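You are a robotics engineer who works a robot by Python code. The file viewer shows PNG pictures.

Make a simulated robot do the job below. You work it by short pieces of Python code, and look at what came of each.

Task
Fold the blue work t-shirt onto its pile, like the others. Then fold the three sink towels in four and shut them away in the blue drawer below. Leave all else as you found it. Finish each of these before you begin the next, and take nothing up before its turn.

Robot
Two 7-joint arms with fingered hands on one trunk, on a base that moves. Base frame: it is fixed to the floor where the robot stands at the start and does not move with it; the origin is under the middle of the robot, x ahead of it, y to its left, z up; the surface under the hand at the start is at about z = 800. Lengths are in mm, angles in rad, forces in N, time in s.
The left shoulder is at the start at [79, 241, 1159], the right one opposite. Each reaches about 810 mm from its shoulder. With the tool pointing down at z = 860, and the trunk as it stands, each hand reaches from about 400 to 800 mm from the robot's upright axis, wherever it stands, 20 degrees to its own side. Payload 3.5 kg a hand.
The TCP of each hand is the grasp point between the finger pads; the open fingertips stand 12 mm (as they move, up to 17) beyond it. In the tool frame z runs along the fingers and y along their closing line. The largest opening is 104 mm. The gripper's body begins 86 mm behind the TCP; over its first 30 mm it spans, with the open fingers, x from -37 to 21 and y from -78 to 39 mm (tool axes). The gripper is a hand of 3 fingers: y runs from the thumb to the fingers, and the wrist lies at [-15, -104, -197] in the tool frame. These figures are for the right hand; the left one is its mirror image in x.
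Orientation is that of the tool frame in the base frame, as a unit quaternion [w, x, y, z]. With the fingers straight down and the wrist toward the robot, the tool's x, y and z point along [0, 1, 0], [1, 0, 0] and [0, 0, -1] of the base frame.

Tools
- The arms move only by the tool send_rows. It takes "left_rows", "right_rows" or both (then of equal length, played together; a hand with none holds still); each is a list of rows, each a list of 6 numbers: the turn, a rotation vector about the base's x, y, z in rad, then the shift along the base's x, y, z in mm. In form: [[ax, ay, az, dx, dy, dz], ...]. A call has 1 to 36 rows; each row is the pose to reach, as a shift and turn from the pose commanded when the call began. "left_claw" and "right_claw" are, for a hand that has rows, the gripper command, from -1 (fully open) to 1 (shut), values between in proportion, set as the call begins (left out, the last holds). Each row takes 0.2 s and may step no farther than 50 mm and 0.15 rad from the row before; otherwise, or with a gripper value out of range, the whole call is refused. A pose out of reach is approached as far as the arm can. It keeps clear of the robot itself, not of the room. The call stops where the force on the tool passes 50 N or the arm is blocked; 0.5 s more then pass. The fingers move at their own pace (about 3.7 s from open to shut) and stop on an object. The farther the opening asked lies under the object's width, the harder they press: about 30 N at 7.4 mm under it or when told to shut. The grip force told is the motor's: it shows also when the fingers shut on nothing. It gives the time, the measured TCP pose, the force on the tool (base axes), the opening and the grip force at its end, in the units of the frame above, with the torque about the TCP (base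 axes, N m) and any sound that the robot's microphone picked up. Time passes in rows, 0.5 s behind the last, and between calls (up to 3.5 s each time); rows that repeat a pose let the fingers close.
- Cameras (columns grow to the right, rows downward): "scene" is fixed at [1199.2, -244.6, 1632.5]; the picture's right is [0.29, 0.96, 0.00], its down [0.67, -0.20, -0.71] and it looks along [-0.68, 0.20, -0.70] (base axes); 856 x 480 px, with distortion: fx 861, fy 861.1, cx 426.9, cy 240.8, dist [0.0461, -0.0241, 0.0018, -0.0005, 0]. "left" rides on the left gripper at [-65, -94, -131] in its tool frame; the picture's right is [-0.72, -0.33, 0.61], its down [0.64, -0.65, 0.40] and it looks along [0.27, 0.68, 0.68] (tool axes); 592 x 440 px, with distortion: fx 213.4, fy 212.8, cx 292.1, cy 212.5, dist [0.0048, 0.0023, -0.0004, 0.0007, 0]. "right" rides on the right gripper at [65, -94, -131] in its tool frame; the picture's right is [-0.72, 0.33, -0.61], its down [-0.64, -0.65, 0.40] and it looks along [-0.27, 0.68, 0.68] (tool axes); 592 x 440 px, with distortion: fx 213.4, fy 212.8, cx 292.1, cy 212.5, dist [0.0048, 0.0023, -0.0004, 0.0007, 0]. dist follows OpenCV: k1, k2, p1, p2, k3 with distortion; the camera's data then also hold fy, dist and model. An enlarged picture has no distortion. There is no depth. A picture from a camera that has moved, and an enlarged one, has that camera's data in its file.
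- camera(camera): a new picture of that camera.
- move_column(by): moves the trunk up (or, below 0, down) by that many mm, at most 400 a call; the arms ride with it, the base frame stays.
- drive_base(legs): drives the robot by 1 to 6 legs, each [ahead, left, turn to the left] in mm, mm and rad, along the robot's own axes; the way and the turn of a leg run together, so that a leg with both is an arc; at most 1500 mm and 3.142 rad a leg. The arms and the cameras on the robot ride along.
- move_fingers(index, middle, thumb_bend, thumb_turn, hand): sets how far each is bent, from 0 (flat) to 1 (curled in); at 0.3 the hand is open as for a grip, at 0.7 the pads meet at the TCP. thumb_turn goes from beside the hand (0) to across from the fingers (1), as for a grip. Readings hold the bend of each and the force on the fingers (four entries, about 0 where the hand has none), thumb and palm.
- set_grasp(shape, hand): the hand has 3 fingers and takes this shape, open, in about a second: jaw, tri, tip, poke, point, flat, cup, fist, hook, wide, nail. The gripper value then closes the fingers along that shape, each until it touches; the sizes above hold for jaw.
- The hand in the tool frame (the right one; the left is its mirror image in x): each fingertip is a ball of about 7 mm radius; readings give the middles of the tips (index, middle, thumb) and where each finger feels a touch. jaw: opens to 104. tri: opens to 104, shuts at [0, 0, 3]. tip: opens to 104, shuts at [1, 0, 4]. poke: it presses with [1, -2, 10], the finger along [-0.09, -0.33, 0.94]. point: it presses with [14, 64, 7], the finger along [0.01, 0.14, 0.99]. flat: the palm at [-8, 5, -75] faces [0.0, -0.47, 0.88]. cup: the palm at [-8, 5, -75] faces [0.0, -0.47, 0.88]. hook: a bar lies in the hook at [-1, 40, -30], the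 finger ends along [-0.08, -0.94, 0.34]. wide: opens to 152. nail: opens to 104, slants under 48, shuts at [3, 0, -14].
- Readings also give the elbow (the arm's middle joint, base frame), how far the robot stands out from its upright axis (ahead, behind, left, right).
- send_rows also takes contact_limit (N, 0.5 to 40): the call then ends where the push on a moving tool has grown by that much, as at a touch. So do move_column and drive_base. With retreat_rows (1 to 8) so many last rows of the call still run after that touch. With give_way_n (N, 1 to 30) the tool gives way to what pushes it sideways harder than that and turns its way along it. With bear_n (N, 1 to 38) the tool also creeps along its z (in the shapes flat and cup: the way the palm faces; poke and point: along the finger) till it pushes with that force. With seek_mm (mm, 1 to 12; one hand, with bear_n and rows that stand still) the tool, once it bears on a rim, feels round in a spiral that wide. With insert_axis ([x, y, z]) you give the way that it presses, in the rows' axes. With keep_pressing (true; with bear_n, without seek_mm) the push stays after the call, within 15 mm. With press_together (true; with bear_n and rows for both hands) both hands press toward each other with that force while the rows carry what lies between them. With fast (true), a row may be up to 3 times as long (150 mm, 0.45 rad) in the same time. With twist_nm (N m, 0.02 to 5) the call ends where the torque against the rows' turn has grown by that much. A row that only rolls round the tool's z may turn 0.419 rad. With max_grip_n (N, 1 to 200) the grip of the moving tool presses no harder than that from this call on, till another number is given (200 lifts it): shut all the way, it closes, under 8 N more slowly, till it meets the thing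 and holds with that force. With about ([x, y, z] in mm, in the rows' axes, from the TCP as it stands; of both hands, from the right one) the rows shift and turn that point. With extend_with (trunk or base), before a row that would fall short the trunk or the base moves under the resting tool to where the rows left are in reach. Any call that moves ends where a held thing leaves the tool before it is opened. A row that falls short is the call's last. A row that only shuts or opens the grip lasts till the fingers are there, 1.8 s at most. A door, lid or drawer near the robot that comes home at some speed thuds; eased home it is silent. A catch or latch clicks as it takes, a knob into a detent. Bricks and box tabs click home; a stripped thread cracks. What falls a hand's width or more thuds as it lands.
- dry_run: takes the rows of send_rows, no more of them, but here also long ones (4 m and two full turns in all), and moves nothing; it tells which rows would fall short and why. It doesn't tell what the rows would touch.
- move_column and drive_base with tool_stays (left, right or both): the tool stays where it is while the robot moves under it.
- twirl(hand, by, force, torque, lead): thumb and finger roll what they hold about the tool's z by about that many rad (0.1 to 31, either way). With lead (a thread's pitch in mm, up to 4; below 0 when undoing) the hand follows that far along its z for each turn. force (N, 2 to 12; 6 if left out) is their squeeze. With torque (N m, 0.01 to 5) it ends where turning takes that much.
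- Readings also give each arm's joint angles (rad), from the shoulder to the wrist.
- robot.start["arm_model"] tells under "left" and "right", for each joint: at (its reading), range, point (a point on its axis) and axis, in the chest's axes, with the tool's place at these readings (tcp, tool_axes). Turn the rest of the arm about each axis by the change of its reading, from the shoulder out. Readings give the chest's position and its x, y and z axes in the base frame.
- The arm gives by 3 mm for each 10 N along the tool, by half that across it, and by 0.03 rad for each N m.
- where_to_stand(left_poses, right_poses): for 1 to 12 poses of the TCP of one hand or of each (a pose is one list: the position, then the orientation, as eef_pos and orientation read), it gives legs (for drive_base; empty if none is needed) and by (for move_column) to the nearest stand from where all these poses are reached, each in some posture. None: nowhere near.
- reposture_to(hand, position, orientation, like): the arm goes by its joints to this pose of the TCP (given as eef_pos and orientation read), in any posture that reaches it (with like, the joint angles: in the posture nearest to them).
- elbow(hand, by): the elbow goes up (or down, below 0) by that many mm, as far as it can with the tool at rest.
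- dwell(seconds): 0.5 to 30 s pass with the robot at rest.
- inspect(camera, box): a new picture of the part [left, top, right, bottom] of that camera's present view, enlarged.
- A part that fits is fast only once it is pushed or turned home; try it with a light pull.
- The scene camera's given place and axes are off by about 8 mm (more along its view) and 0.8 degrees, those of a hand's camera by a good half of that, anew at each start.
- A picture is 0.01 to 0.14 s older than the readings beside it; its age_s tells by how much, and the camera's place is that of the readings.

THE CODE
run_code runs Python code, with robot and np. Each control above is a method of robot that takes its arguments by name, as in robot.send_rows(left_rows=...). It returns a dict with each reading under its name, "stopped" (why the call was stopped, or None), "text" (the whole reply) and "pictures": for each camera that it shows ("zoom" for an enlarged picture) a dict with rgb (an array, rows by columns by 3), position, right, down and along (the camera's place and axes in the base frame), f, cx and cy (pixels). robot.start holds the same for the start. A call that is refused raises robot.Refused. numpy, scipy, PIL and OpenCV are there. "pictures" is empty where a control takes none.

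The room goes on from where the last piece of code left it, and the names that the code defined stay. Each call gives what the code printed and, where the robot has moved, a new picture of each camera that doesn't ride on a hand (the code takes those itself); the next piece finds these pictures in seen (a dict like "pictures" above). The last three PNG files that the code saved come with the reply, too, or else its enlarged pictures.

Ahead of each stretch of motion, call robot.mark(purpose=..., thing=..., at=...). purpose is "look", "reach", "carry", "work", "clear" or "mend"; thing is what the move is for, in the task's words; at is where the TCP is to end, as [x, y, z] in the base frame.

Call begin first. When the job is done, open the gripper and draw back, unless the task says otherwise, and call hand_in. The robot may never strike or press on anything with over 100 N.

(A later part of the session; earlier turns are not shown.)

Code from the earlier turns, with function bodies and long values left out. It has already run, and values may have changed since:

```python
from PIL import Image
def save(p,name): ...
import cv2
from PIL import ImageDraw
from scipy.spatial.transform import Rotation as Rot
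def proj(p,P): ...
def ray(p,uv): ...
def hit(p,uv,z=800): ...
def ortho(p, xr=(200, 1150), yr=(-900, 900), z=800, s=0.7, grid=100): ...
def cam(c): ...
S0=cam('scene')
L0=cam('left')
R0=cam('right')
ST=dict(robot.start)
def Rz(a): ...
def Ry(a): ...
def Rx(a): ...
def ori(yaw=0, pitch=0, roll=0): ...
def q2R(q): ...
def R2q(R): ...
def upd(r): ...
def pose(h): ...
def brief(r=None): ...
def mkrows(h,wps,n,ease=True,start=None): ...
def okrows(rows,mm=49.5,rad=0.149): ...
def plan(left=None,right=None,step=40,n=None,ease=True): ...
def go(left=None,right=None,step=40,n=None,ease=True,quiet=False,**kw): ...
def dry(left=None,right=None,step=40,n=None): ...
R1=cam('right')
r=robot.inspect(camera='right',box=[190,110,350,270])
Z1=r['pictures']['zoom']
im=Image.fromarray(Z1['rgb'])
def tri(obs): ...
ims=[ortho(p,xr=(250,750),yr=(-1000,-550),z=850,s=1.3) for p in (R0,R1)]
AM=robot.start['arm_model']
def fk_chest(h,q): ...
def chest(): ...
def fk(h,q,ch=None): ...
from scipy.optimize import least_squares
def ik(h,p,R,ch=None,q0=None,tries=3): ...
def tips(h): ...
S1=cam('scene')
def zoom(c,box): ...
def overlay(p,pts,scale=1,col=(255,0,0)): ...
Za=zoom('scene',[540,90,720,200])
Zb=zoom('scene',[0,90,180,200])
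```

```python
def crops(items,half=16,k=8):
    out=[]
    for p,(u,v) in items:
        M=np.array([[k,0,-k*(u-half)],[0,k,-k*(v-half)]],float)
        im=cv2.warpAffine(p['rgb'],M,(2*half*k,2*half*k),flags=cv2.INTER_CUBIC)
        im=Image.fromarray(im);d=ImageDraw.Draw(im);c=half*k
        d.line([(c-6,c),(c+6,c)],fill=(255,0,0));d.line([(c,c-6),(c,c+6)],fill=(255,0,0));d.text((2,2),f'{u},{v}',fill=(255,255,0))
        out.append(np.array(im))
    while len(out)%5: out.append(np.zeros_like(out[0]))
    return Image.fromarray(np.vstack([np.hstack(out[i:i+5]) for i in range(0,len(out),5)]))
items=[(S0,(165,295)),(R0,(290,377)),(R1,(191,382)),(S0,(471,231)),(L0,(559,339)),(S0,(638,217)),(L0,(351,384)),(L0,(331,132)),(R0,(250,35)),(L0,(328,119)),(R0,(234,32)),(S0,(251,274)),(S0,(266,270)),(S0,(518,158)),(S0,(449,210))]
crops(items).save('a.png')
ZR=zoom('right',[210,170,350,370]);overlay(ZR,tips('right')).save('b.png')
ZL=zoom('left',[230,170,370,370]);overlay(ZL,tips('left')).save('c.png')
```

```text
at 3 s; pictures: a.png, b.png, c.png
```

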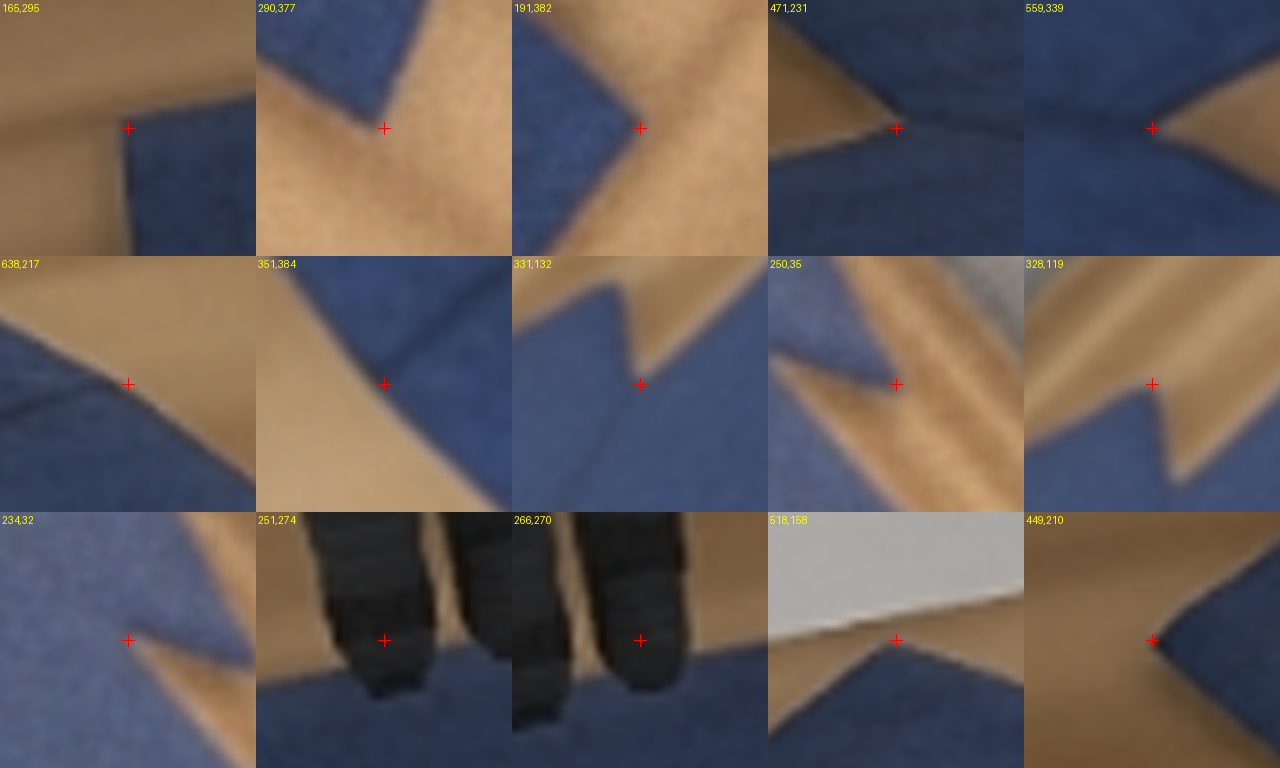

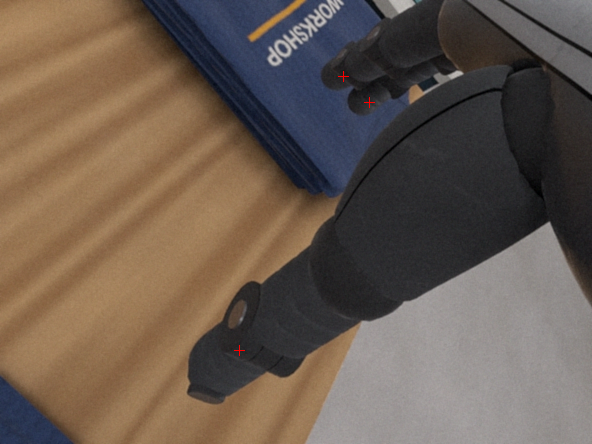

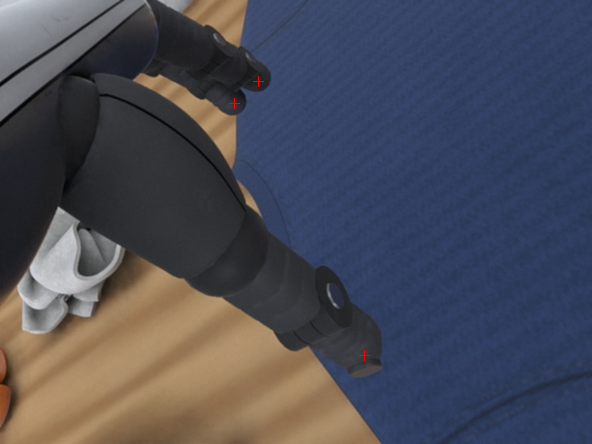

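```python
print({k:v for k,v in ZR.items() if k!='rgb'});print({k:v for k,v in R1.items() if k!='rgb'})
CAL={'scene':np.zeros(6),'left':np.zeros(6),'right':np.zeros(6)}
def corr(p,c,v=None):
    v=CAL[c] if v is None else v
    A=np.array([p['right'],p['down'],p['along']]).T
    U,_,Vt=np.linalg.svd(A);A=U@Vt
    B=A@Rot.from_rotvec(v[:3]).as_matrix()
    q=dict(p);q['position']=np.asarray(p['position'])+A@v[3:];q['right'],q['down'],q['along']=B.T
    return q
def tips0(h):
    s=robot.start;return np.array(s[h+'_eef_pos'])+np.array(s[h+'_fingertips'])@q2R(s[h+'_orientation']).T
tl,tr=tips('left'),tips('right');t0=tips0('right')
KN=[('scene',Za,tl[0],(421,372),1.5),('scene',Za,tl[1],(482,365),1.5),('scene',Za,tl[2],(249,101),1.5),('scene',Zb,tr[2],(433,286),1.5),
('scene',S0,t0[1],(251,274.5),1.5),('scene',S0,t0[0],(266,270.5),1.5),
('right',ZR,tr[0],(335,76),1.5),('right',ZR,tr[1],(362,101),1.5),('right',ZR,tr[2],(213,372),1.5),
('left',ZL,tl[0],(257,78),1.5),('left',ZL,tl[1],(232,101),1.5),('left',ZL,tl[2],(358,349),1.5)]
LM=[[('scene',S0,(164,294)),('right',R0,(289,377)),('right',R1,(191,381.5))],
[('scene',S0,(472,230)),('left',L0,(559,339))],[('scene',S0,(637,217)),('left',L0,(350.5,384.5))],
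[('left',L0,(330.7,132.5)),('right',R0,(233,30.5))],[('left',L0,(328.5,119)),('right',R0,(250.7,36))]]
def fitres(x):
    V={'scene':x[:6],'left':x[6:12],'right':x[12:18]};z=x[18];r=[]
    for c,p,P,uv,smm in KN:
        q=corr(p,c,V[c]);dist=np.linalg.norm(P-q['position']);r+=list((proj(q,P)-uv)*dist/q['f']/smm)
    for i,l in enumerate(LM):
        P=np.r_[x[19+2*i:21+2*i],z]
        for c,p,uv in l: r+=list((proj(corr(p,c,V[c]),P)-uv)/0.7)
    for c,a,t in(('scene',.012,8),('left',.007,4),('right',.007,4)): r+=list(V[c][:3]/a)+list(V[c][3:]/t)
    r.append((z-803)/10)
    return np.array(r)
x0=np.r_[np.zeros(18),803,np.concatenate([hit(l[0][1],l[0][2])[:2] for l in LM])]
o=least_squares(fitres,x0);np.set_printoptions(suppress=True,precision=4,linewidth=160)
print(o.x[:18].reshape(3,6),o.x[18],o.x[19:].reshape(-1,2),o.fun.round(1))
CAL={'scene':o.x[:6],'left':o.x[6:12],'right':o.x[12:18]}
```

```text
{'position': array([ 517.3, -315.3, 1231.9]), 'right': array([-0.6484, -0.4484,  0.6153]), 'down': array([-0.7473,  0.5293, -0.4018]), 'along': array([-0.1455, -0.7203, -0.6782]), 'f': 473.5, 'cx': 322.8, 'cy': 94.4, 'age_s': 0.043}
{'position': array([ 517.3, -315.3, 1231.9]), 'right': array([-0.6484, -0.4484,  0.6153]), 'down': array([-0.7473,  0.5293, -0.4018]), 'along': array([-0.1455, -0.7203, -0.6782]), 'f': 213.4, 'cx': 292.1, 'cy': 212.5, 'fy': 212.8, 'dist': array([ 0.0048,  0.0023, -0.0004,  0.0007,  0.    ]), 'model': 'radial', 'age_s': 0.043}
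[[ 0.0038 -0.0023  0.0019 -3.4207 -7.2201 23.5797]
 [-0.0022  0.0007  0.0009  0.4686 -0.2363 -4.5831]
 [-0.0037 -0.0017 -0.0046  4.43   -1.1793  7.7045]] 801.3603402069052 [[ 369.104  -351.7892]
 [ 371.6604   63.474 ]
 [ 413.2774  290.5874]
 [ 868.8967   57.128 ]
 [ 919.3907   36.5758]] [-0.2 -0.1 -0.6 -0.1  0.   0.3 -1.3  0.4  0.7 -1.   1.  -0.7 -0.2  0.1 -0.2  0.6  0.8 -1.  -0.1  0.7  0.4  0.5  0.4 -0.8  0.2  0.1  0.1  0.2 -0.1 -0.1  0.9
  0.2  0.4 -0.2 -0.9  0.4 -1.   0.3  0.2 -0.5 -0.2 -0.3 -0.3  0.2 -0.1  0.5  0.3 -0.2  0.2 -0.4 -0.9  2.9 -0.3  0.1  0.1  0.1 -0.1 -1.1 -0.5 -0.2 -0.7  1.1
 -0.3  1.9 -0.2]
at 3 s; pictures: none, as the robot has not moved
```

```python
def cam(c): return corr(robot.camera(camera=c)['pictures'][c],c)
def zoom(c,box): return corr(robot.inspect(camera=c,box=[int(b) for b in box])['pictures']['zoom'],c)
def tiles(c,nx=2,ny=2,box=None):
    W,H=(856,480) if c=='scene' else (592,440)
    b=box or [0,0,W,H];out=[]
    w=(b[2]-b[0])/nx;h=(b[3]-b[1])/ny
    for i in range(nx):
        for j in range(ny):
            out.append(zoom(c,[max(0,b[0]+i*w-4),max(0,b[1]+j*h-4),min(W,b[0]+(i+1)*w+4),min(H,b[1]+(j+1)*h+4)]))
    return out
def drawgrid(im,xr,yr,s,grid):
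    W,H=im.size;d=ImageDraw.Draw(im,'RGBA')
    for x in range(int(np.ceil(xr[0]/grid))*grid,int(xr[1])+1,grid):
        r=(xr[1]-x)*s; d.line([(0,r),(W,r)],fill=(255,255,0,55)); d.text((2,r),str(x),fill=(255,40,40,255))
    for y in range(int(np.ceil(yr[0]/grid))*grid,int(yr[1])+1,grid):
        c=(yr[1]-y)*s; d.line([(c,0),(c,H)],fill=(255,255,0,55)); d.text((c+2,2),str(y),fill=(255,40,40,255))
    return im
def mosaic(ps,xr,yr,z=801,s=1.2,grid=50,gain=1.0):
    W=int((yr[1]-yr[0])*s);H=int((xr[1]-xr[0])*s)
    ys=yr[1]-(np.arange(W)+.5)/s; xs=xr[1]-(np.arange(H)+.5)/s
    X,Y=np.meshgrid(xs,ys,indexing='ij');P=np.stack([X,Y,np.full_like(X,z)],-1)
    out=np.zeros((H,W,3),'uint8');done=np.zeros((H,W),bool)
    for p in ps:
        uv=proj(p,P).astype('float32');h,w=p['rgb'].shape[:2]
        ok=(uv[...,0]>1)&(uv[...,0]<w-2)&(uv[...,1]>1)&(uv[...,1]<h-2)&~done
        im=cv2.remap(np.asarray(p['rgb']),uv[...,0],uv[...,1],cv2.INTER_CUBIC)
        out[ok]=im[ok];done|=ok
    if gain!=1: out=(255*(out/255.)**(1/gain)).astype('uint8')
    im=Image.fromarray(out)
    return drawgrid(im,xr,yr,s,grid) if grid else im
mosaic([cam('scene')],(200,750),(-450,450),s=1.3).save('a.png')
mosaic(tiles('left',2,2,[200,0,592,440]),(300,1060),(-400,450),s=1.2).save('b.png')
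for h,y in(('left',170),('right',-330)):
  for yaw in (0,45,90):
    sg=-1 if h=='left' else 1
    print(h,yaw,[(x,round(ik(h,np.array([x,y,812.]),ori(sg*yaw))[0])) for x in (270,330,400,650,700,750,800)])
```

```text
left 0 [(270, 51), (330, 17), (400, 0), (650, 0), (700, 0), (750, 6), (800, 48)]
left 45 [(270, 34), (330, 0), (400, 0), (650, 0), (700, 0), (750, 37), (800, 78)]
left 90 [(270, 0), (330, 0), (400, 0), (650, 19), (700, 58), (750, 98), (800, 137)]
right 0 [(270, 29), (330, 0), (400, 0), (650, 0), (700, 0), (750, 11), (800, 53)]
right 45 [(270, 0), (330, 0), (400, 0), (650, 0), (700, 17), (750, 56), (800, 95)]
right 90 [(270, 0), (330, 0), (400, 0), (650, 42), (700, 80), (750, 117), (800, 156)]
at 3 s; pictures: a.png, b.png
```

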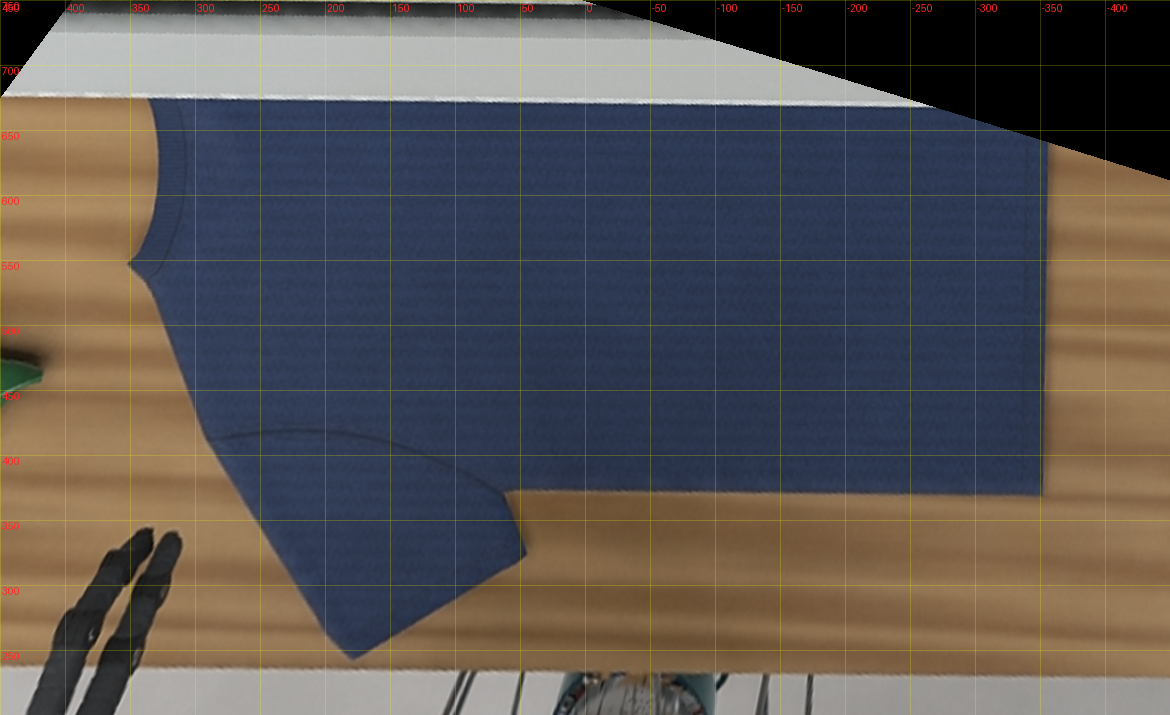

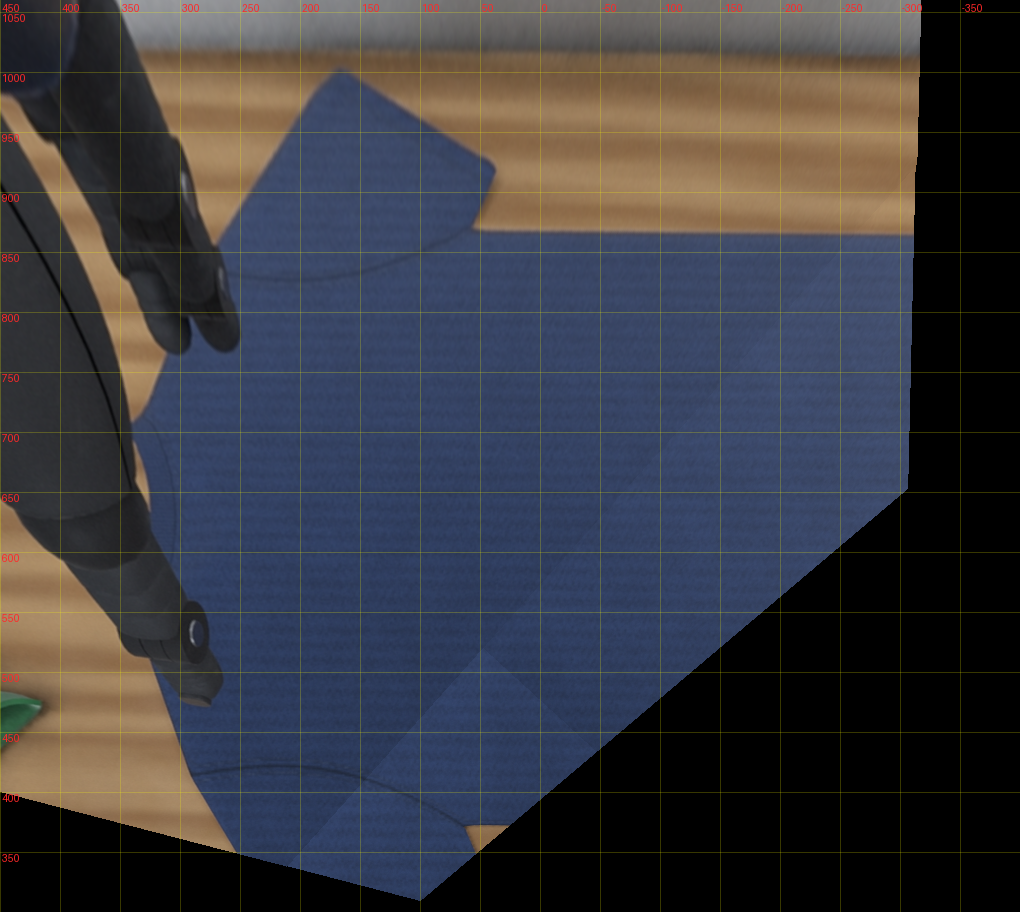

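```python
def tilt(yaw,lean):
    # hand yawed, then fingers tipped toward +x of the base by lean degrees
    return Ry(-lean)@ori(yaw)
r=dry(left=[([330,200,900],ori(-65)),([283,167,825],ori(-90))],right=[([420,-360,960],ori(30)),([385,-308,825],ori(90))])
for bx in (0,100):
  ch=(chest()[0]+[bx,0,0],chest()[1])
  for lean in (0,-30,-45,-60):
    a=ik('left',np.array([485,142,830.]),tilt(-90,lean),ch);b=ik('right',np.array([385,-283,830.]),tilt(90,lean),ch)
    print(bx,lean,round(a[0]),a[1].round(2),round(b[0]),b[1].round(2))
print(hit(cam('scene'),(172,25),0))
```

```text
every row is in reach
left fingertips at the last pose, as now bent (base frame): [[277.0, 109.0, 822.0], [294.0, 108.0, 821.0], [283.0, 226.0, 823.0]]
right fingertips at the last pose, as now bent (base frame): [[380.0, -250.0, 822.0], [397.0, -249.0, 821.0], [385.0, -367.0, 823.0]]
0 0 0 [ 1.27  0.77 -1.33  1.62  1.73 -1.04 -0.9 ] 0 [ 1.62  1.3  -1.89  1.93  2.05 -0.86 -1.26]
0 -30 0 [ 1.34  0.45 -1.37  0.93  2.07 -1.52 -1.02] 0 [ 1.43  1.   -1.68  1.45  2.27 -1.38 -1.16]
0 -45 7 [ 1.36  0.1  -1.26  0.2   1.98 -1.87 -1.21] 0 [ 1.36  0.83 -1.65  1.14  2.34 -1.64 -1.12]
0 -60 43 [ 1.34  0.11 -1.48  0.2   2.27 -1.96 -1.07] 0 [ 1.35  0.61 -1.79  0.73  2.49 -1.9  -1.16]
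100 0 0 [ 1.05  0.96 -1.21  2.06  1.51 -1.01 -0.65] 0 [ 2.02  1.59 -2.38  2.27  1.85 -0.81 -1.18]
100 -30 0 [ 1.21  0.75 -1.36  1.58  2.01 -1.3  -0.76] 0 [ 1.44  1.28 -1.79  1.89  2.19 -1.2  -1.08]
100 -45 0 [ 1.27  0.63 -1.48  1.29  2.23 -1.47 -0.81] 0 [ 1.3   1.13 -1.67  1.66  2.29 -1.43 -1.02]
100 -60 0 [ 1.27  0.46 -1.57  0.94  2.41 -1.68 -0.84] 0 [ 1.22  0.99 -1.65  1.41  2.38 -1.64 -0.97]
[-1744.387   -327.8684     0.    ]
at 3 s; pictures: scene
```

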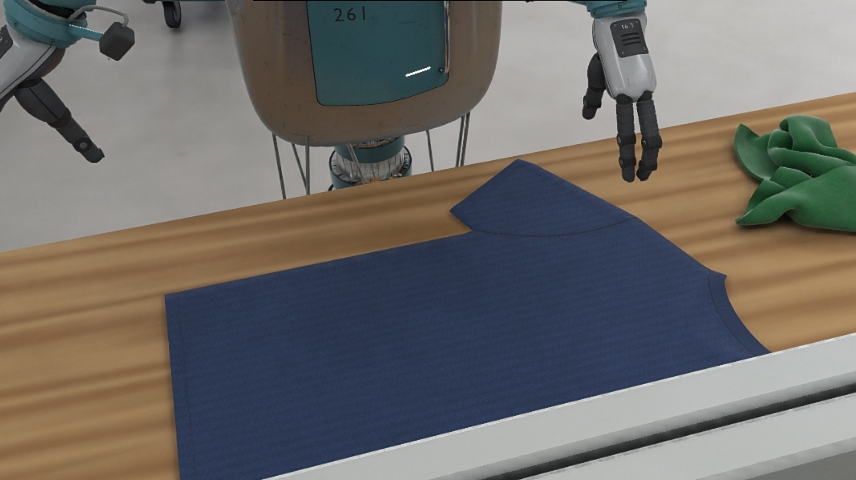

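```python
def claw(w): return float(np.clip(1-2*w/104,-1,1))
robot.mark(purpose='reach',thing='blue work t-shirt: near sleeve and hem corner',at=[283,167,826])
r=go(left=[([330,190,900],ori(-65)),([283,167,826],ori(-90))],right=[([410,-340,940],ori(45)),([385,-308,826],ori(90))],left_claw=claw(52),right_claw=claw(52),step=46)
print(ST['left_fingertips'],ST['right_fingertips']);print(tips('left'),tips('right'))
def hands(name='h.png',k=1.3):
    a,b=cam('left'),cam('right')
    im=Image.fromarray(np.hstack([a['rgb'],b['rgb']]));im.resize((int(im.width*k),int(im.height*k)),Image.LANCZOS).save(name);return a,b
hands()
```

```text
left [283.4 166.6 825.8] z [ 0. -0. -1.] y [ 0. -1.  0.] F [0.6, 0.9, 1.0] w 50.9 g 0.0 q [0.951, 1.236, -1.323, 2.419, 1.333, -0.841, -0.513]
right [ 385.2 -307.8  825.4] z [-0.01  0.01 -1.  ] y [0.01 1.   0.01] F [0.1, 0.7, -0.2] w 50.9 g 0.1 q [1.834, 1.311, -2.161, 1.871, 2.187, -0.845, -1.419]
t 8.3 base [0.2, -1.3, 0.005] chest [59.1, -0.0, 1162.9] [0.9864, 0.0, -0.1644] [-257.0, 498.0]
[[-5.6, 32.4, 3.6], [11.4, 33.3, 3.2], [-0.3, -32.4, 1.7]] [[6.3, 33.2, 4.4], [-10.9, 32.5, 3.3], [0.2, -33.9, 3.4]]
[[277.944  134.1707 822.2427]
 [294.9457 133.3396 822.7125]
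 [282.9773 198.9951 824.0338]] [[ 379.0739 -274.5287  821.3032]
 [ 396.2757 -275.3403  822.2939]
 [ 384.7755 -341.6698  821.7308]]
at 8 s; pictures: scene, h.png
```

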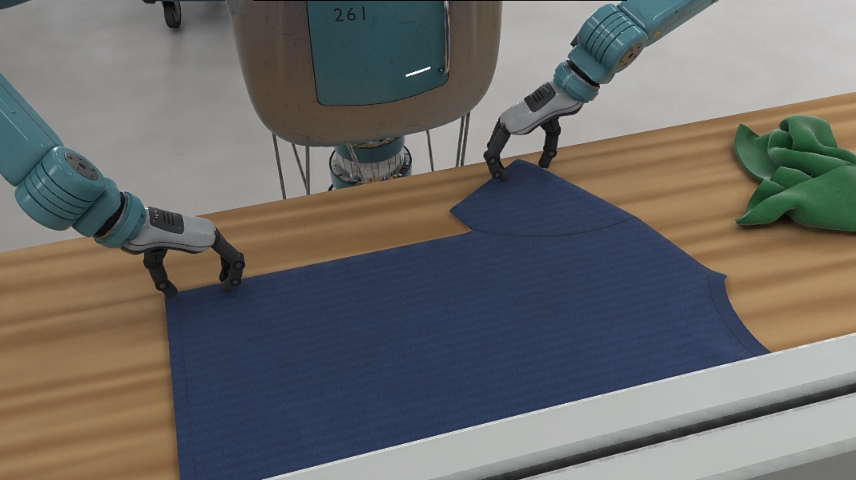

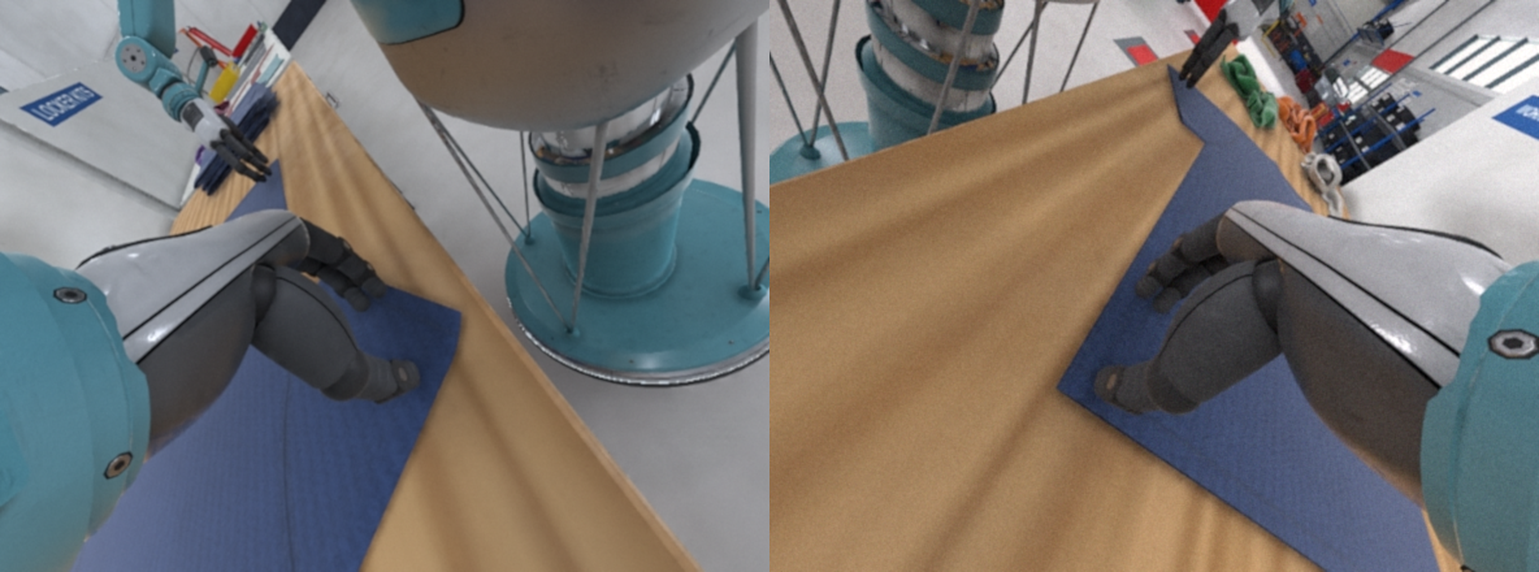

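```python
def rowsof(d,n,tail=0): return [[0,0,0]+[float(x) for x in np.array(d)*min(1,(i+1)/n)] for i in range(n+tail)]
robot.mark(purpose='reach',thing='blue work t-shirt: pinch near sleeve and hem corner',at=[283,142,812])
r=upd(robot.send_rows(left_rows=rowsof([0,0,-9],2,4),right_rows=rowsof([0,0,-9],2,4),bear_n=6));brief(r);print(r['text'])
```

```text
left [283.2 167.3 814.6] z [ 0. -0. -1.] y [ 0. -1.  0.] F [-0.7, 0.5, 1.3] w 50.9 g 0.0 q [0.929, 1.227, -1.337, 2.395, 1.311, -0.82, -0.527]
right [ 385.5 -307.3  813.2] z [-0.    0.01 -1.  ] y [0.01 1.   0.01] F [-0.6, -0.4, 6.4] w 51.8 g 0.1 q [1.794, 1.292, -2.159, 1.852, 2.189, -0.815, -1.442]
t 9.8 base [0.2, -1.3, 0.005] chest [58.8, 0.2, 1162.9] [0.9864, 0.0, -0.1641] [-257.0, 498.0]
clock: 9.8
left_eef_pos: [283.2, 167.3, 814.6]
left_orientation: [0.001, 1.0, 0.002, 0.002]
left_contact_force: [-0.7, 0.5, 1.3]
left_mean force: [0.04, 0.5, 1.0]
left_moment: [-0.01, -0.09, 0.06]
left_grip_width: 50.9
left_grasp_force: 0.0
left_shape: jaw
left_bend: [0.5, 0.51, 0.5, 1.0]
left_finger forces: [0.0, 0.0, 0.0, 0.0, 0.1, 0.0]
left_fingertips: [[-5.6, 32.4, 3.6], [11.4, 33.3, 3.2], [-0.3, -32.4, 1.7]]
left_joint angles: [0.929, 1.227, -1.337, 2.395, 1.311, -0.82, -0.527]
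left_elbow: [172.0, 515.0, 1072.0]
right_eef_pos: [385.5, -307.3, 813.2]
right_orientation: [-0.002, 0.003, 1.0, 0.003]
right_contact_force: [-0.6, -0.4, 6.4]
right_mean force: [-0.4, -0.14, 6.19]
right_moment: [-0.15, 0.08, 0.01]
right_grip_width: 51.8
right_grasp_force: 0.1
right_shape: jaw
right_bend: [0.5, 0.5, 0.5, 1.0]
right_finger forces: [0.0, 0.1, 0.0, 0.1, 0.0, 0.0]
right_fingertips: [[6.3, 33.2, 4.4], [-10.9, 32.5, 3.3], [1.2, -34.4, 2.5]]
right_joint angles: [1.794, 1.292, -2.159, 1.852, 2.189, -0.815, -1.442]
right_elbow: [186.0, -524.0, 1150.0]
left joints allow a turn about the tool's z of: [3.491, -0.349]
right joints allow a turn about the tool's z of: [0.524, -2.618]
trunk travel left (down, up): [-257.0, 498.0]
robot x, y, heading: [0.2, -1.3, 0.005]
stands out: [450.0, 240.0, 580.0, 590.0]
chest position: [58.8, 0.2, 1162.9]
chest axes: [[0.9864, 0.0, -0.1641], [0.0, 1.0, -0.0002], [0.1641, 0.0002, 0.9864]]
at 10 s; pictures: scene
```

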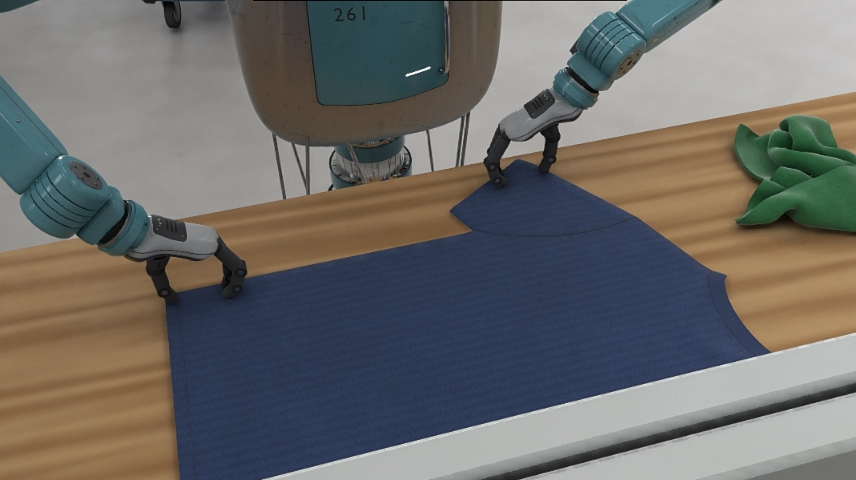

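```python
r=upd(robot.send_rows(left_rows=rowsof([0,0,-1.5],1,2),bear_n=6));brief(r)
if ST['left_contact_force'][2]>4 and ST['right_contact_force'][2]>4:
    r=upd(robot.send_rows(left_rows=rowsof([0,-24,0],9,3),right_rows=rowsof([0,24,0],9,3),left_claw=1,right_claw=1,bear_n=6));brief(r)
    print(ST['left_fingertips'],ST['right_fingertips'],ST['left_finger forces'],ST['right_finger forces'])
hands()
```

```text
left [282.9 166.8 813.7] z [ 0.01 -0.01 -1.  ] y [ 0.   -1.    0.01] F [-0.8, 1.9, 7.6] w 50.6 g 0.0 q [0.925, 1.227, -1.337, 2.393, 1.311, -0.813, -0.532]
right [ 385.4 -307.5  813.1] z [-0.    0.01 -1.  ] y [0.   1.   0.01] F [-0.4, -0.8, 5.3] w 51.8 g 0.1 q [1.794, 1.292, -2.159, 1.852, 2.19, -0.815, -1.445]
t 11.0 base [0.2, -1.3, 0.005] chest [58.7, -0.0, 1163.0] [0.9865, 0.0, -0.164] [-257.0, 498.0]
left [283.2 142.8 813.8] z [ 0.01 -0.   -1.  ] y [ 0. -1.  0.] F [-0.3, 1.1, 5.0] w 0.0 g 30.3 q [0.927, 1.134, -1.335, 2.4, 1.218, -0.862, -0.414]
right [ 385.6 -283.5  813.8] z [-0.    0.01 -1.  ] y [0.   1.   0.01] F [-0.7, -0.2, 6.7] w 0.0 g 29.5 q [1.789, 1.253, -2.154, 1.897, 2.147, -0.764, -1.356]
t 14.0 base [0.2, -1.3, 0.005] chest [58.5, 0.2, 1163.0] [0.9865, -0.0001, -0.1639] [-257.0, 498.0]
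[[-5.7, 3.0, 4.0], [13.3, 1.7, 3.4], [-0.6, -12.2, 4.2]] [[7.2, 1.4, 2.8], [-13.1, 3.6, 3.7], [-1.2, -13.3, 3.5]] [0.0, 0.1, 0.0, 0.0, 0.1, 0.0] [0.0, 0.0, 0.0, 0.0, 0.0, 0.1]
at 14 s; pictures: scene, h.png
```

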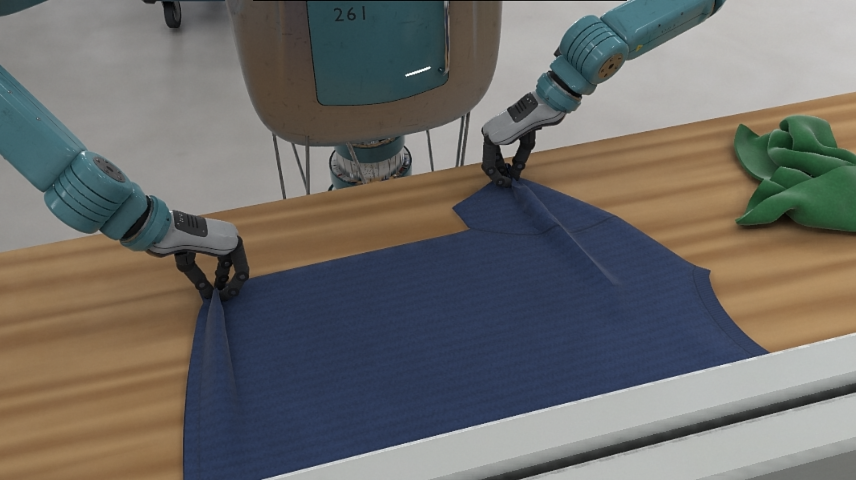

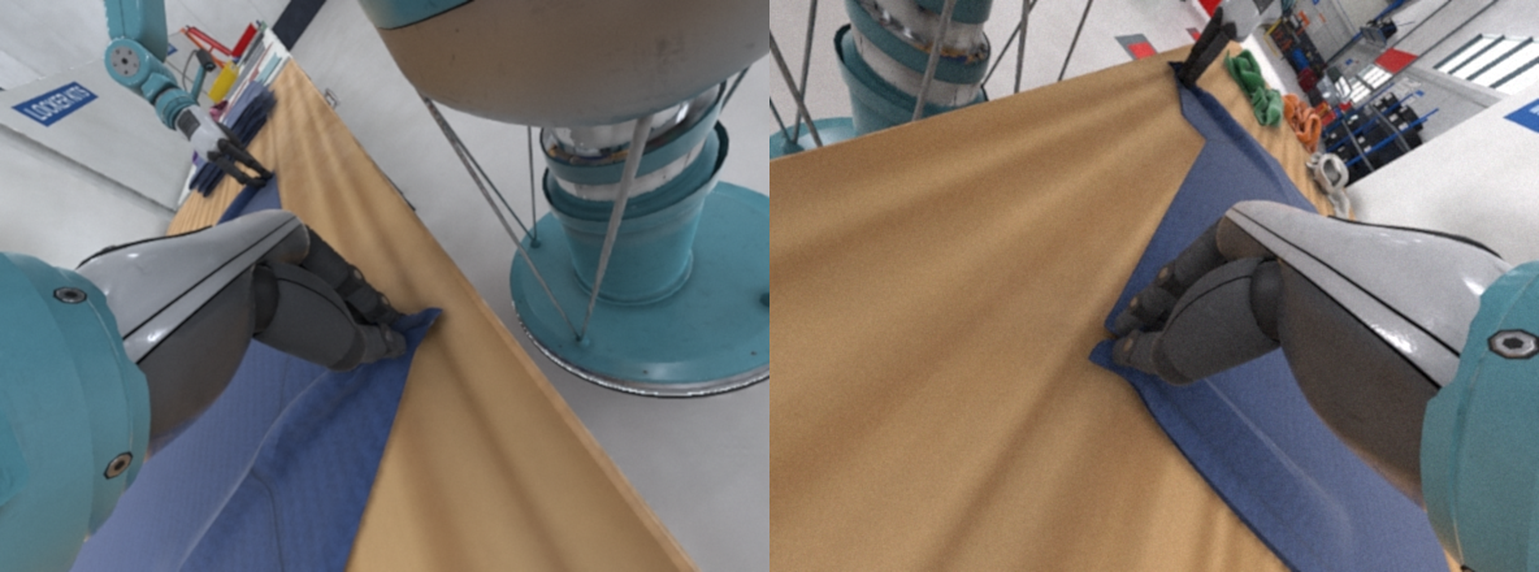

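```python
robot.mark(purpose='work',thing='blue work t-shirt: draw it into reach',at=[93,143,836])
r=go(left=[([278,143,836],ori(-90))],right=[([380,-284,836],ori(90))],n=3)
a=zoom('scene',[140,220,320,340]);b=zoom('scene',[430,110,610,230])
Image.fromarray(np.hstack([a['rgb'],b['rgb']])).save('a.png')
```

```text
left [278.2 143.5 834.6] z [-0.  0. -1.] y [-0.01 -1.   -0.  ] F [-0.3, -0.1, 0.4] w 0.0 g 30.0 q [0.962, 1.155, -1.307, 2.454, 1.264, -0.908, -0.387]
right [ 379.8 -284.4  833.1] z [-0. -0. -1.] y [-0.  1. -0.] F [1.2, 0.8, 0.6] w 0.0 g 30.2 q [1.838, 1.297, -2.138, 1.955, 2.103, -0.817, -1.293]
t 15.5 base [0.2, -1.3, 0.005] chest [59.4, -0.0, 1162.9] [0.9863, 0.0, -0.1647] [-257.0, 498.0]
at 16 s; pictures: scene, a.png
```

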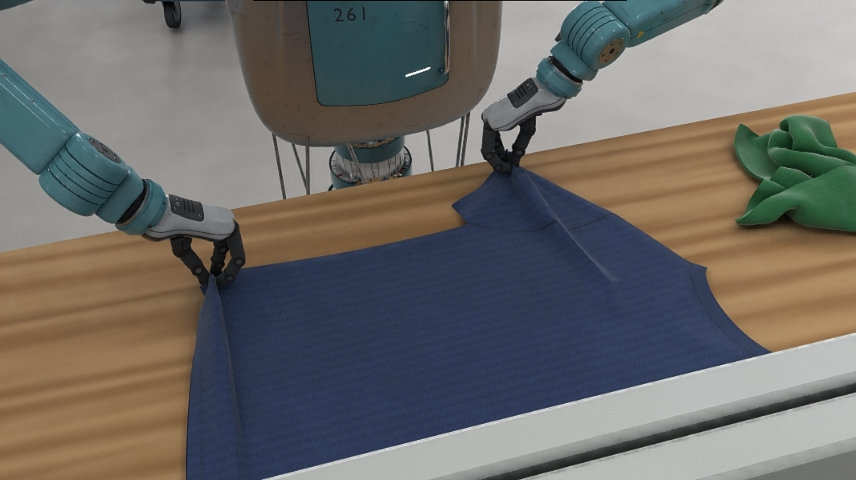

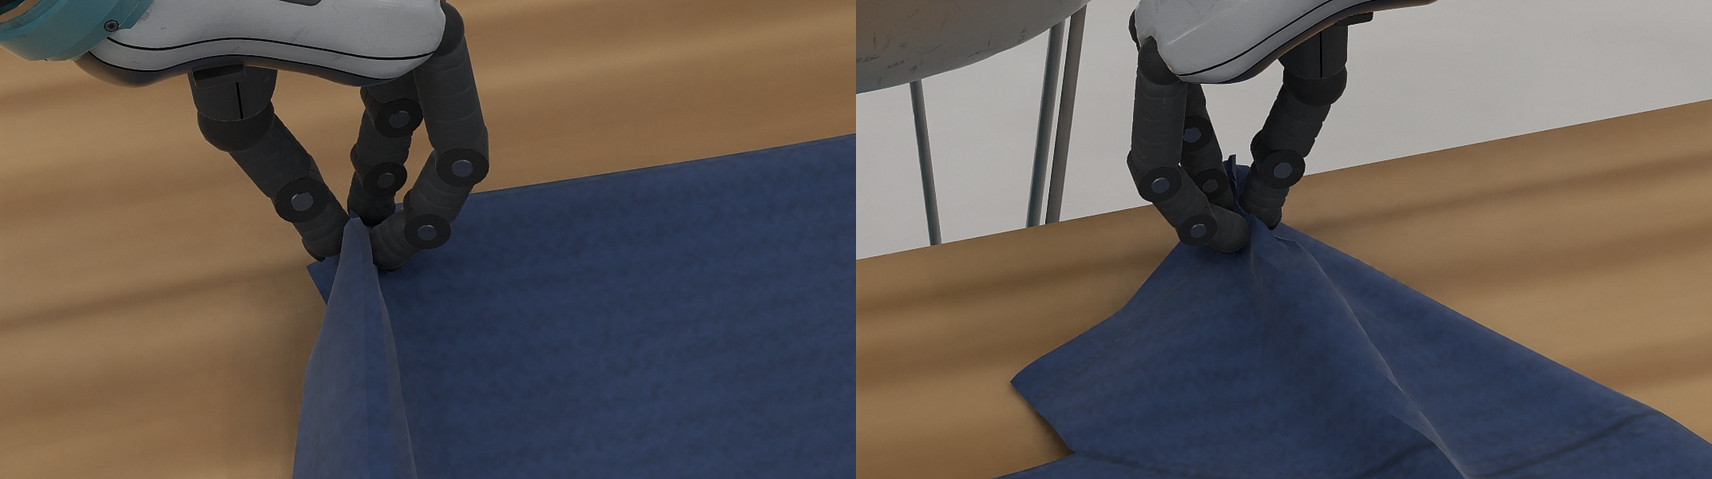

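```python
r=upd(robot.drive_base(legs=[[-185,0,0]]));brief(r)
def smap(xr=(150,720),yr=(-450,450),name='a.png',s=1.3,z=801,**kw):
    p=cam('scene');mosaic([p],xr,yr,s=s,z=z,**kw).save(name);return p
smap();hands()
```

```text
left [ 94.5 143.5 834.6] z [-0.  0. -1.] y [-0.01 -1.   -0.  ] F [-0.6, 0.4, 0.5] w 0.0 g 30.0 q [0.962, 1.155, -1.307, 2.454, 1.265, -0.906, -0.389]
right [ 196.1 -284.8  833.6] z [-0. -0. -1.] y [-0.  1. -0.] F [0.1, 1.0, -0.8] w 0.0 g 29.9 q [1.838, 1.299, -2.14, 1.957, 2.103, -0.817, -1.292]
t 17.4 base [-185.6, -2.1, 0.001] chest [-124.5, 0.0, 1162.9] [0.9864, 0.0, -0.1641] [-257.0, 497.0]
at 18 s; pictures: scene, a.png, h.png
```

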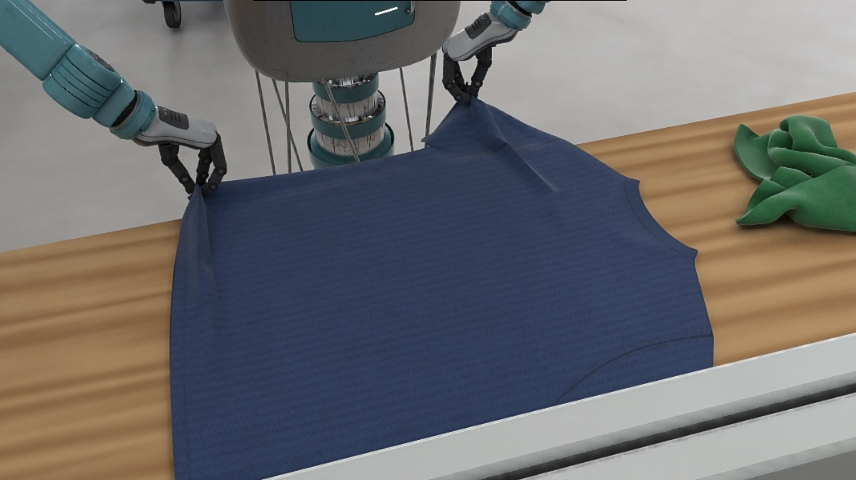

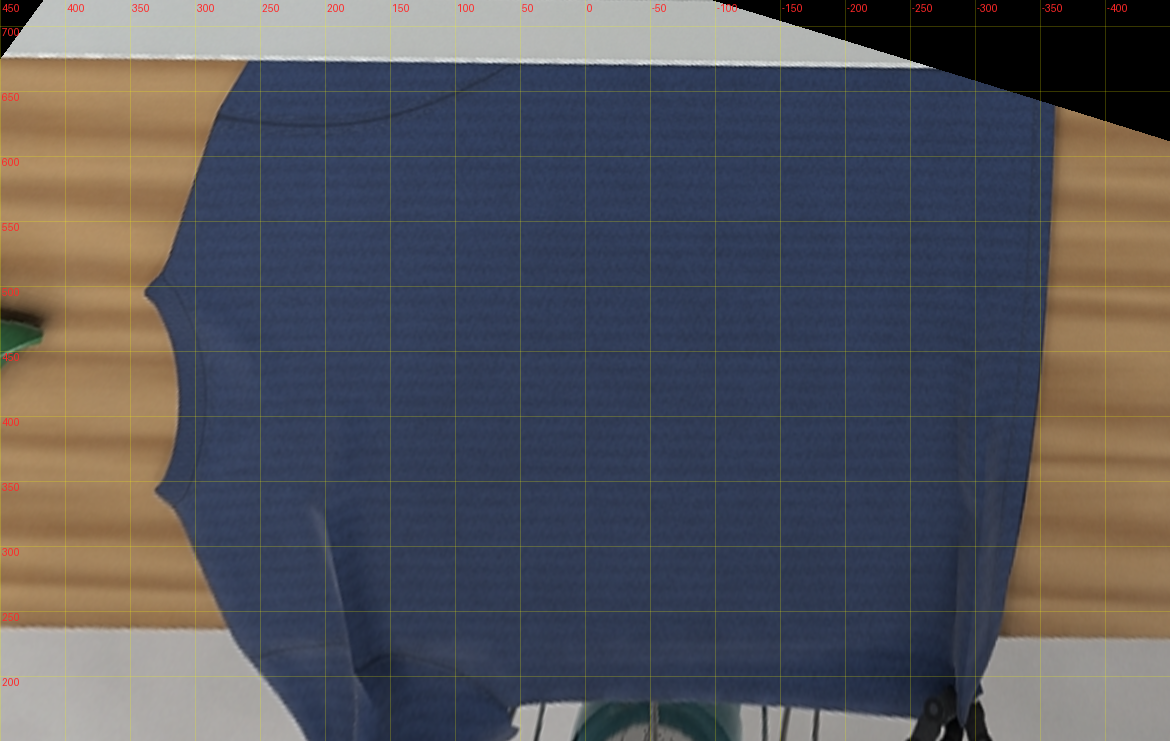

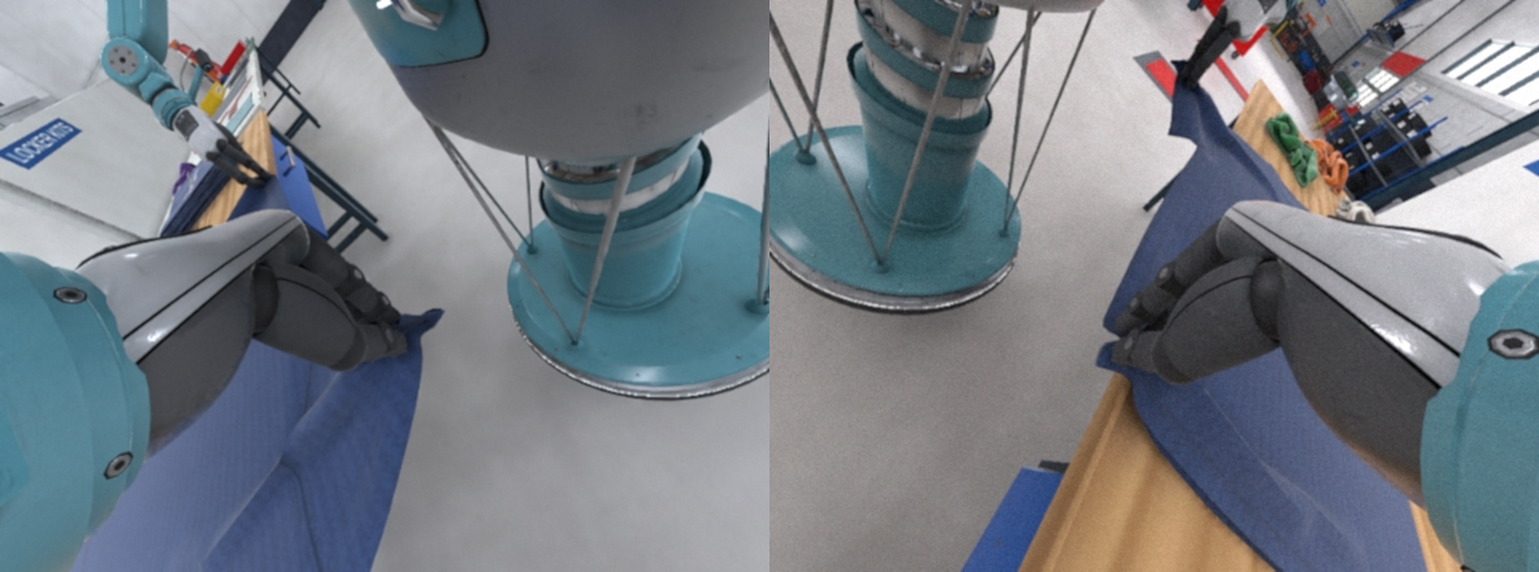

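```python
robot.mark(purpose='work',thing='blue work t-shirt: fold the near side in',at=[478,142,830])
L=[([135,143,900],tilt(-90,-4)),([205,143,955],tilt(-90,-10)),([282,143,975],tilt(-90,-16)),([355,143,955],tilt(-90,-22))]
R=[([215,-284,862],tilt(90,-4)),([248,-284,880],tilt(90,-10)),([282,-284,887],tilt(90,-16)),([315,-284,878],tilt(90,-22))]
r=dry(L,R,step=30)
if 'every row is in reach' in r['text']:
    go(L,R,step=30)
    smap();hands()
```

```text
every row is in reach
left fingertips at the last pose, as now bent (base frame): [[348.0, 140.0, 953.0], [362.0, 140.0, 948.0], [353.0, 154.0, 952.0]]
right fingertips at the last pose, as now bent (base frame): [[308.0, -284.0, 878.0], [325.0, -280.0, 869.0], [315.0, -297.0, 874.0]]
left [355.8 142.9 954.5] z [-0.38  0.   -0.93] y [-0. -1.  0.] F [0.1, 0.2, 0.6] w 0.0 g 30.4 q [1.518, 0.4, -1.152, 0.876, 1.944, -1.695, -0.937]
right [ 315.9 -284.4  878. ] z [-0.37 -0.   -0.93] y [-0.  1. -0.] F [0.4, 1.5, 0.6] w 0.0 g 30.2 q [1.702, 0.719, -1.937, 0.972, 2.489, -1.478, -1.379]
t 21.5 base [-180.8, 2.5, 0.001] chest [-124.6, 0.0, 1163.1] [0.9864, 0.0, -0.1644] [-257.0, 497.0]
at 22 s; pictures: scene, a.png, h.png
```

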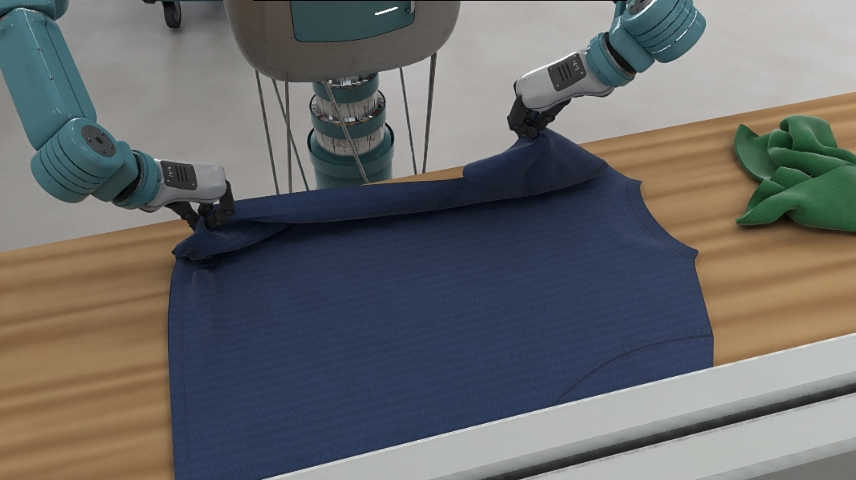

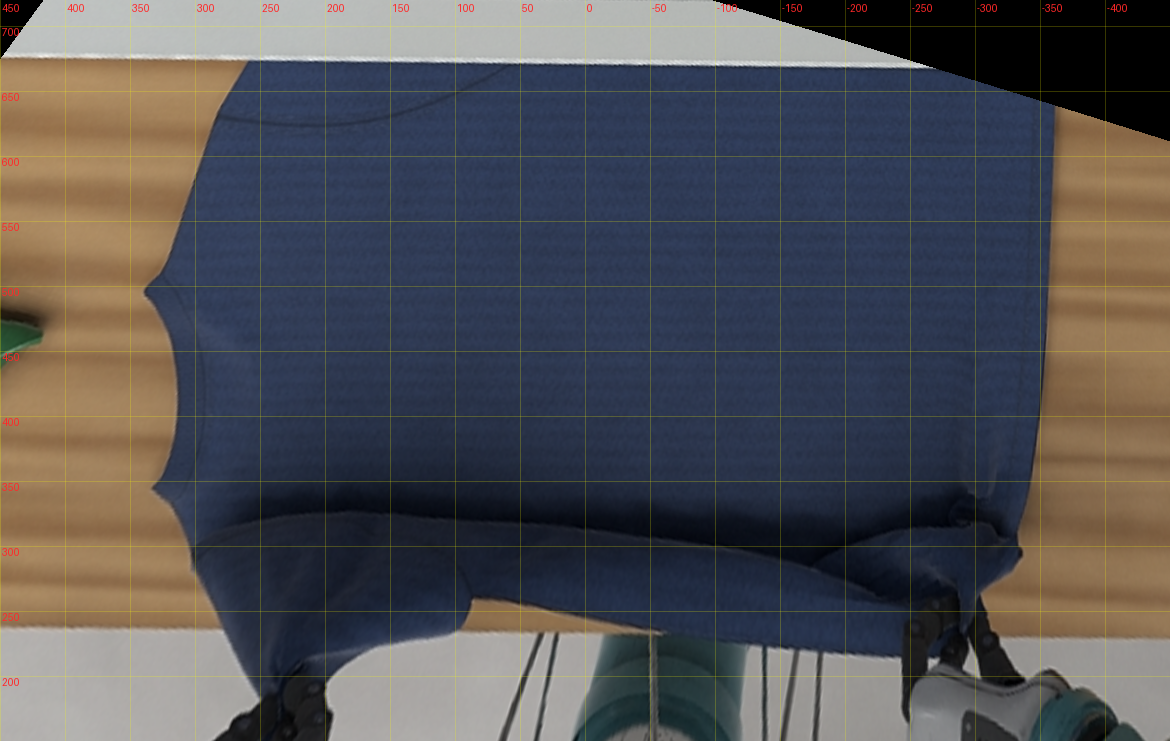

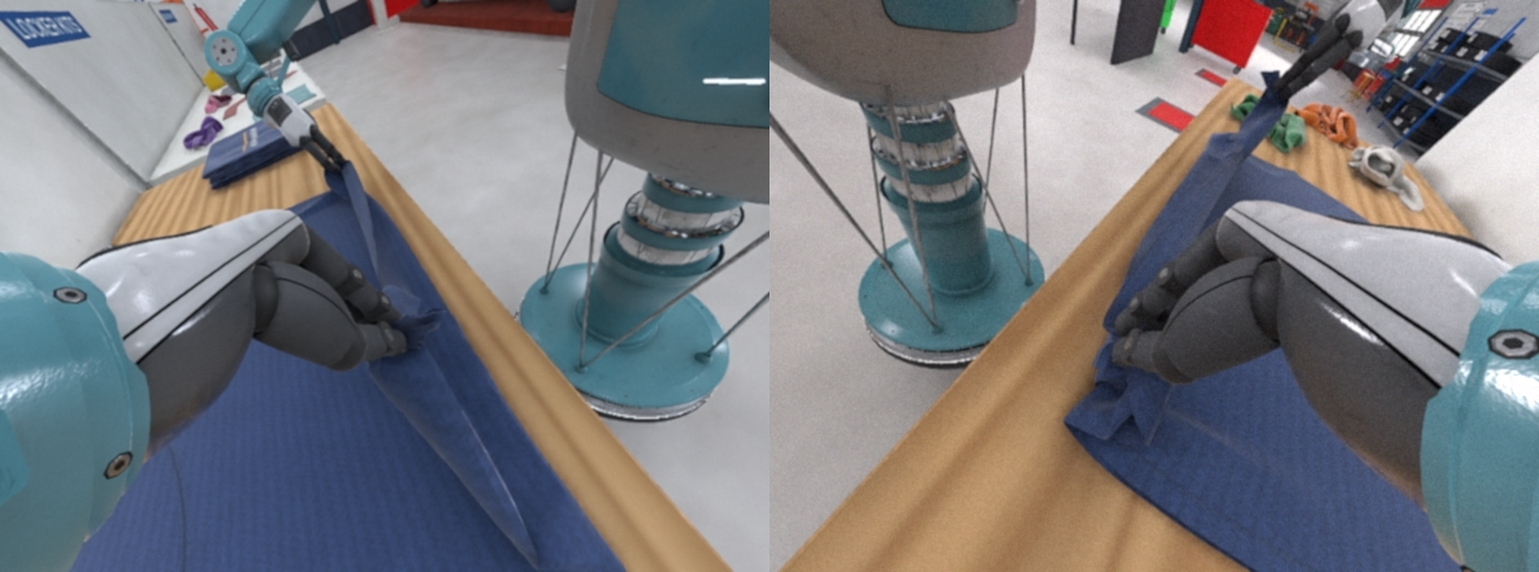

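```python
a=zoom('scene',[140,90,660,330]);Image.fromarray((255*(a['rgb']/255.)**0.7).astype('uint8')).resize((1284,720),Image.LANCZOS).save('a.png')
a=zoom('left',[220,90,460,400]);b=zoom('right',[180,40,440,380])
Image.fromarray(np.hstack([a['rgb'],b['rgb']])).resize((1776,666),Image.LANCZOS).save('b.png')
```

```text
at 22 s; pictures: a.png, b.png
```

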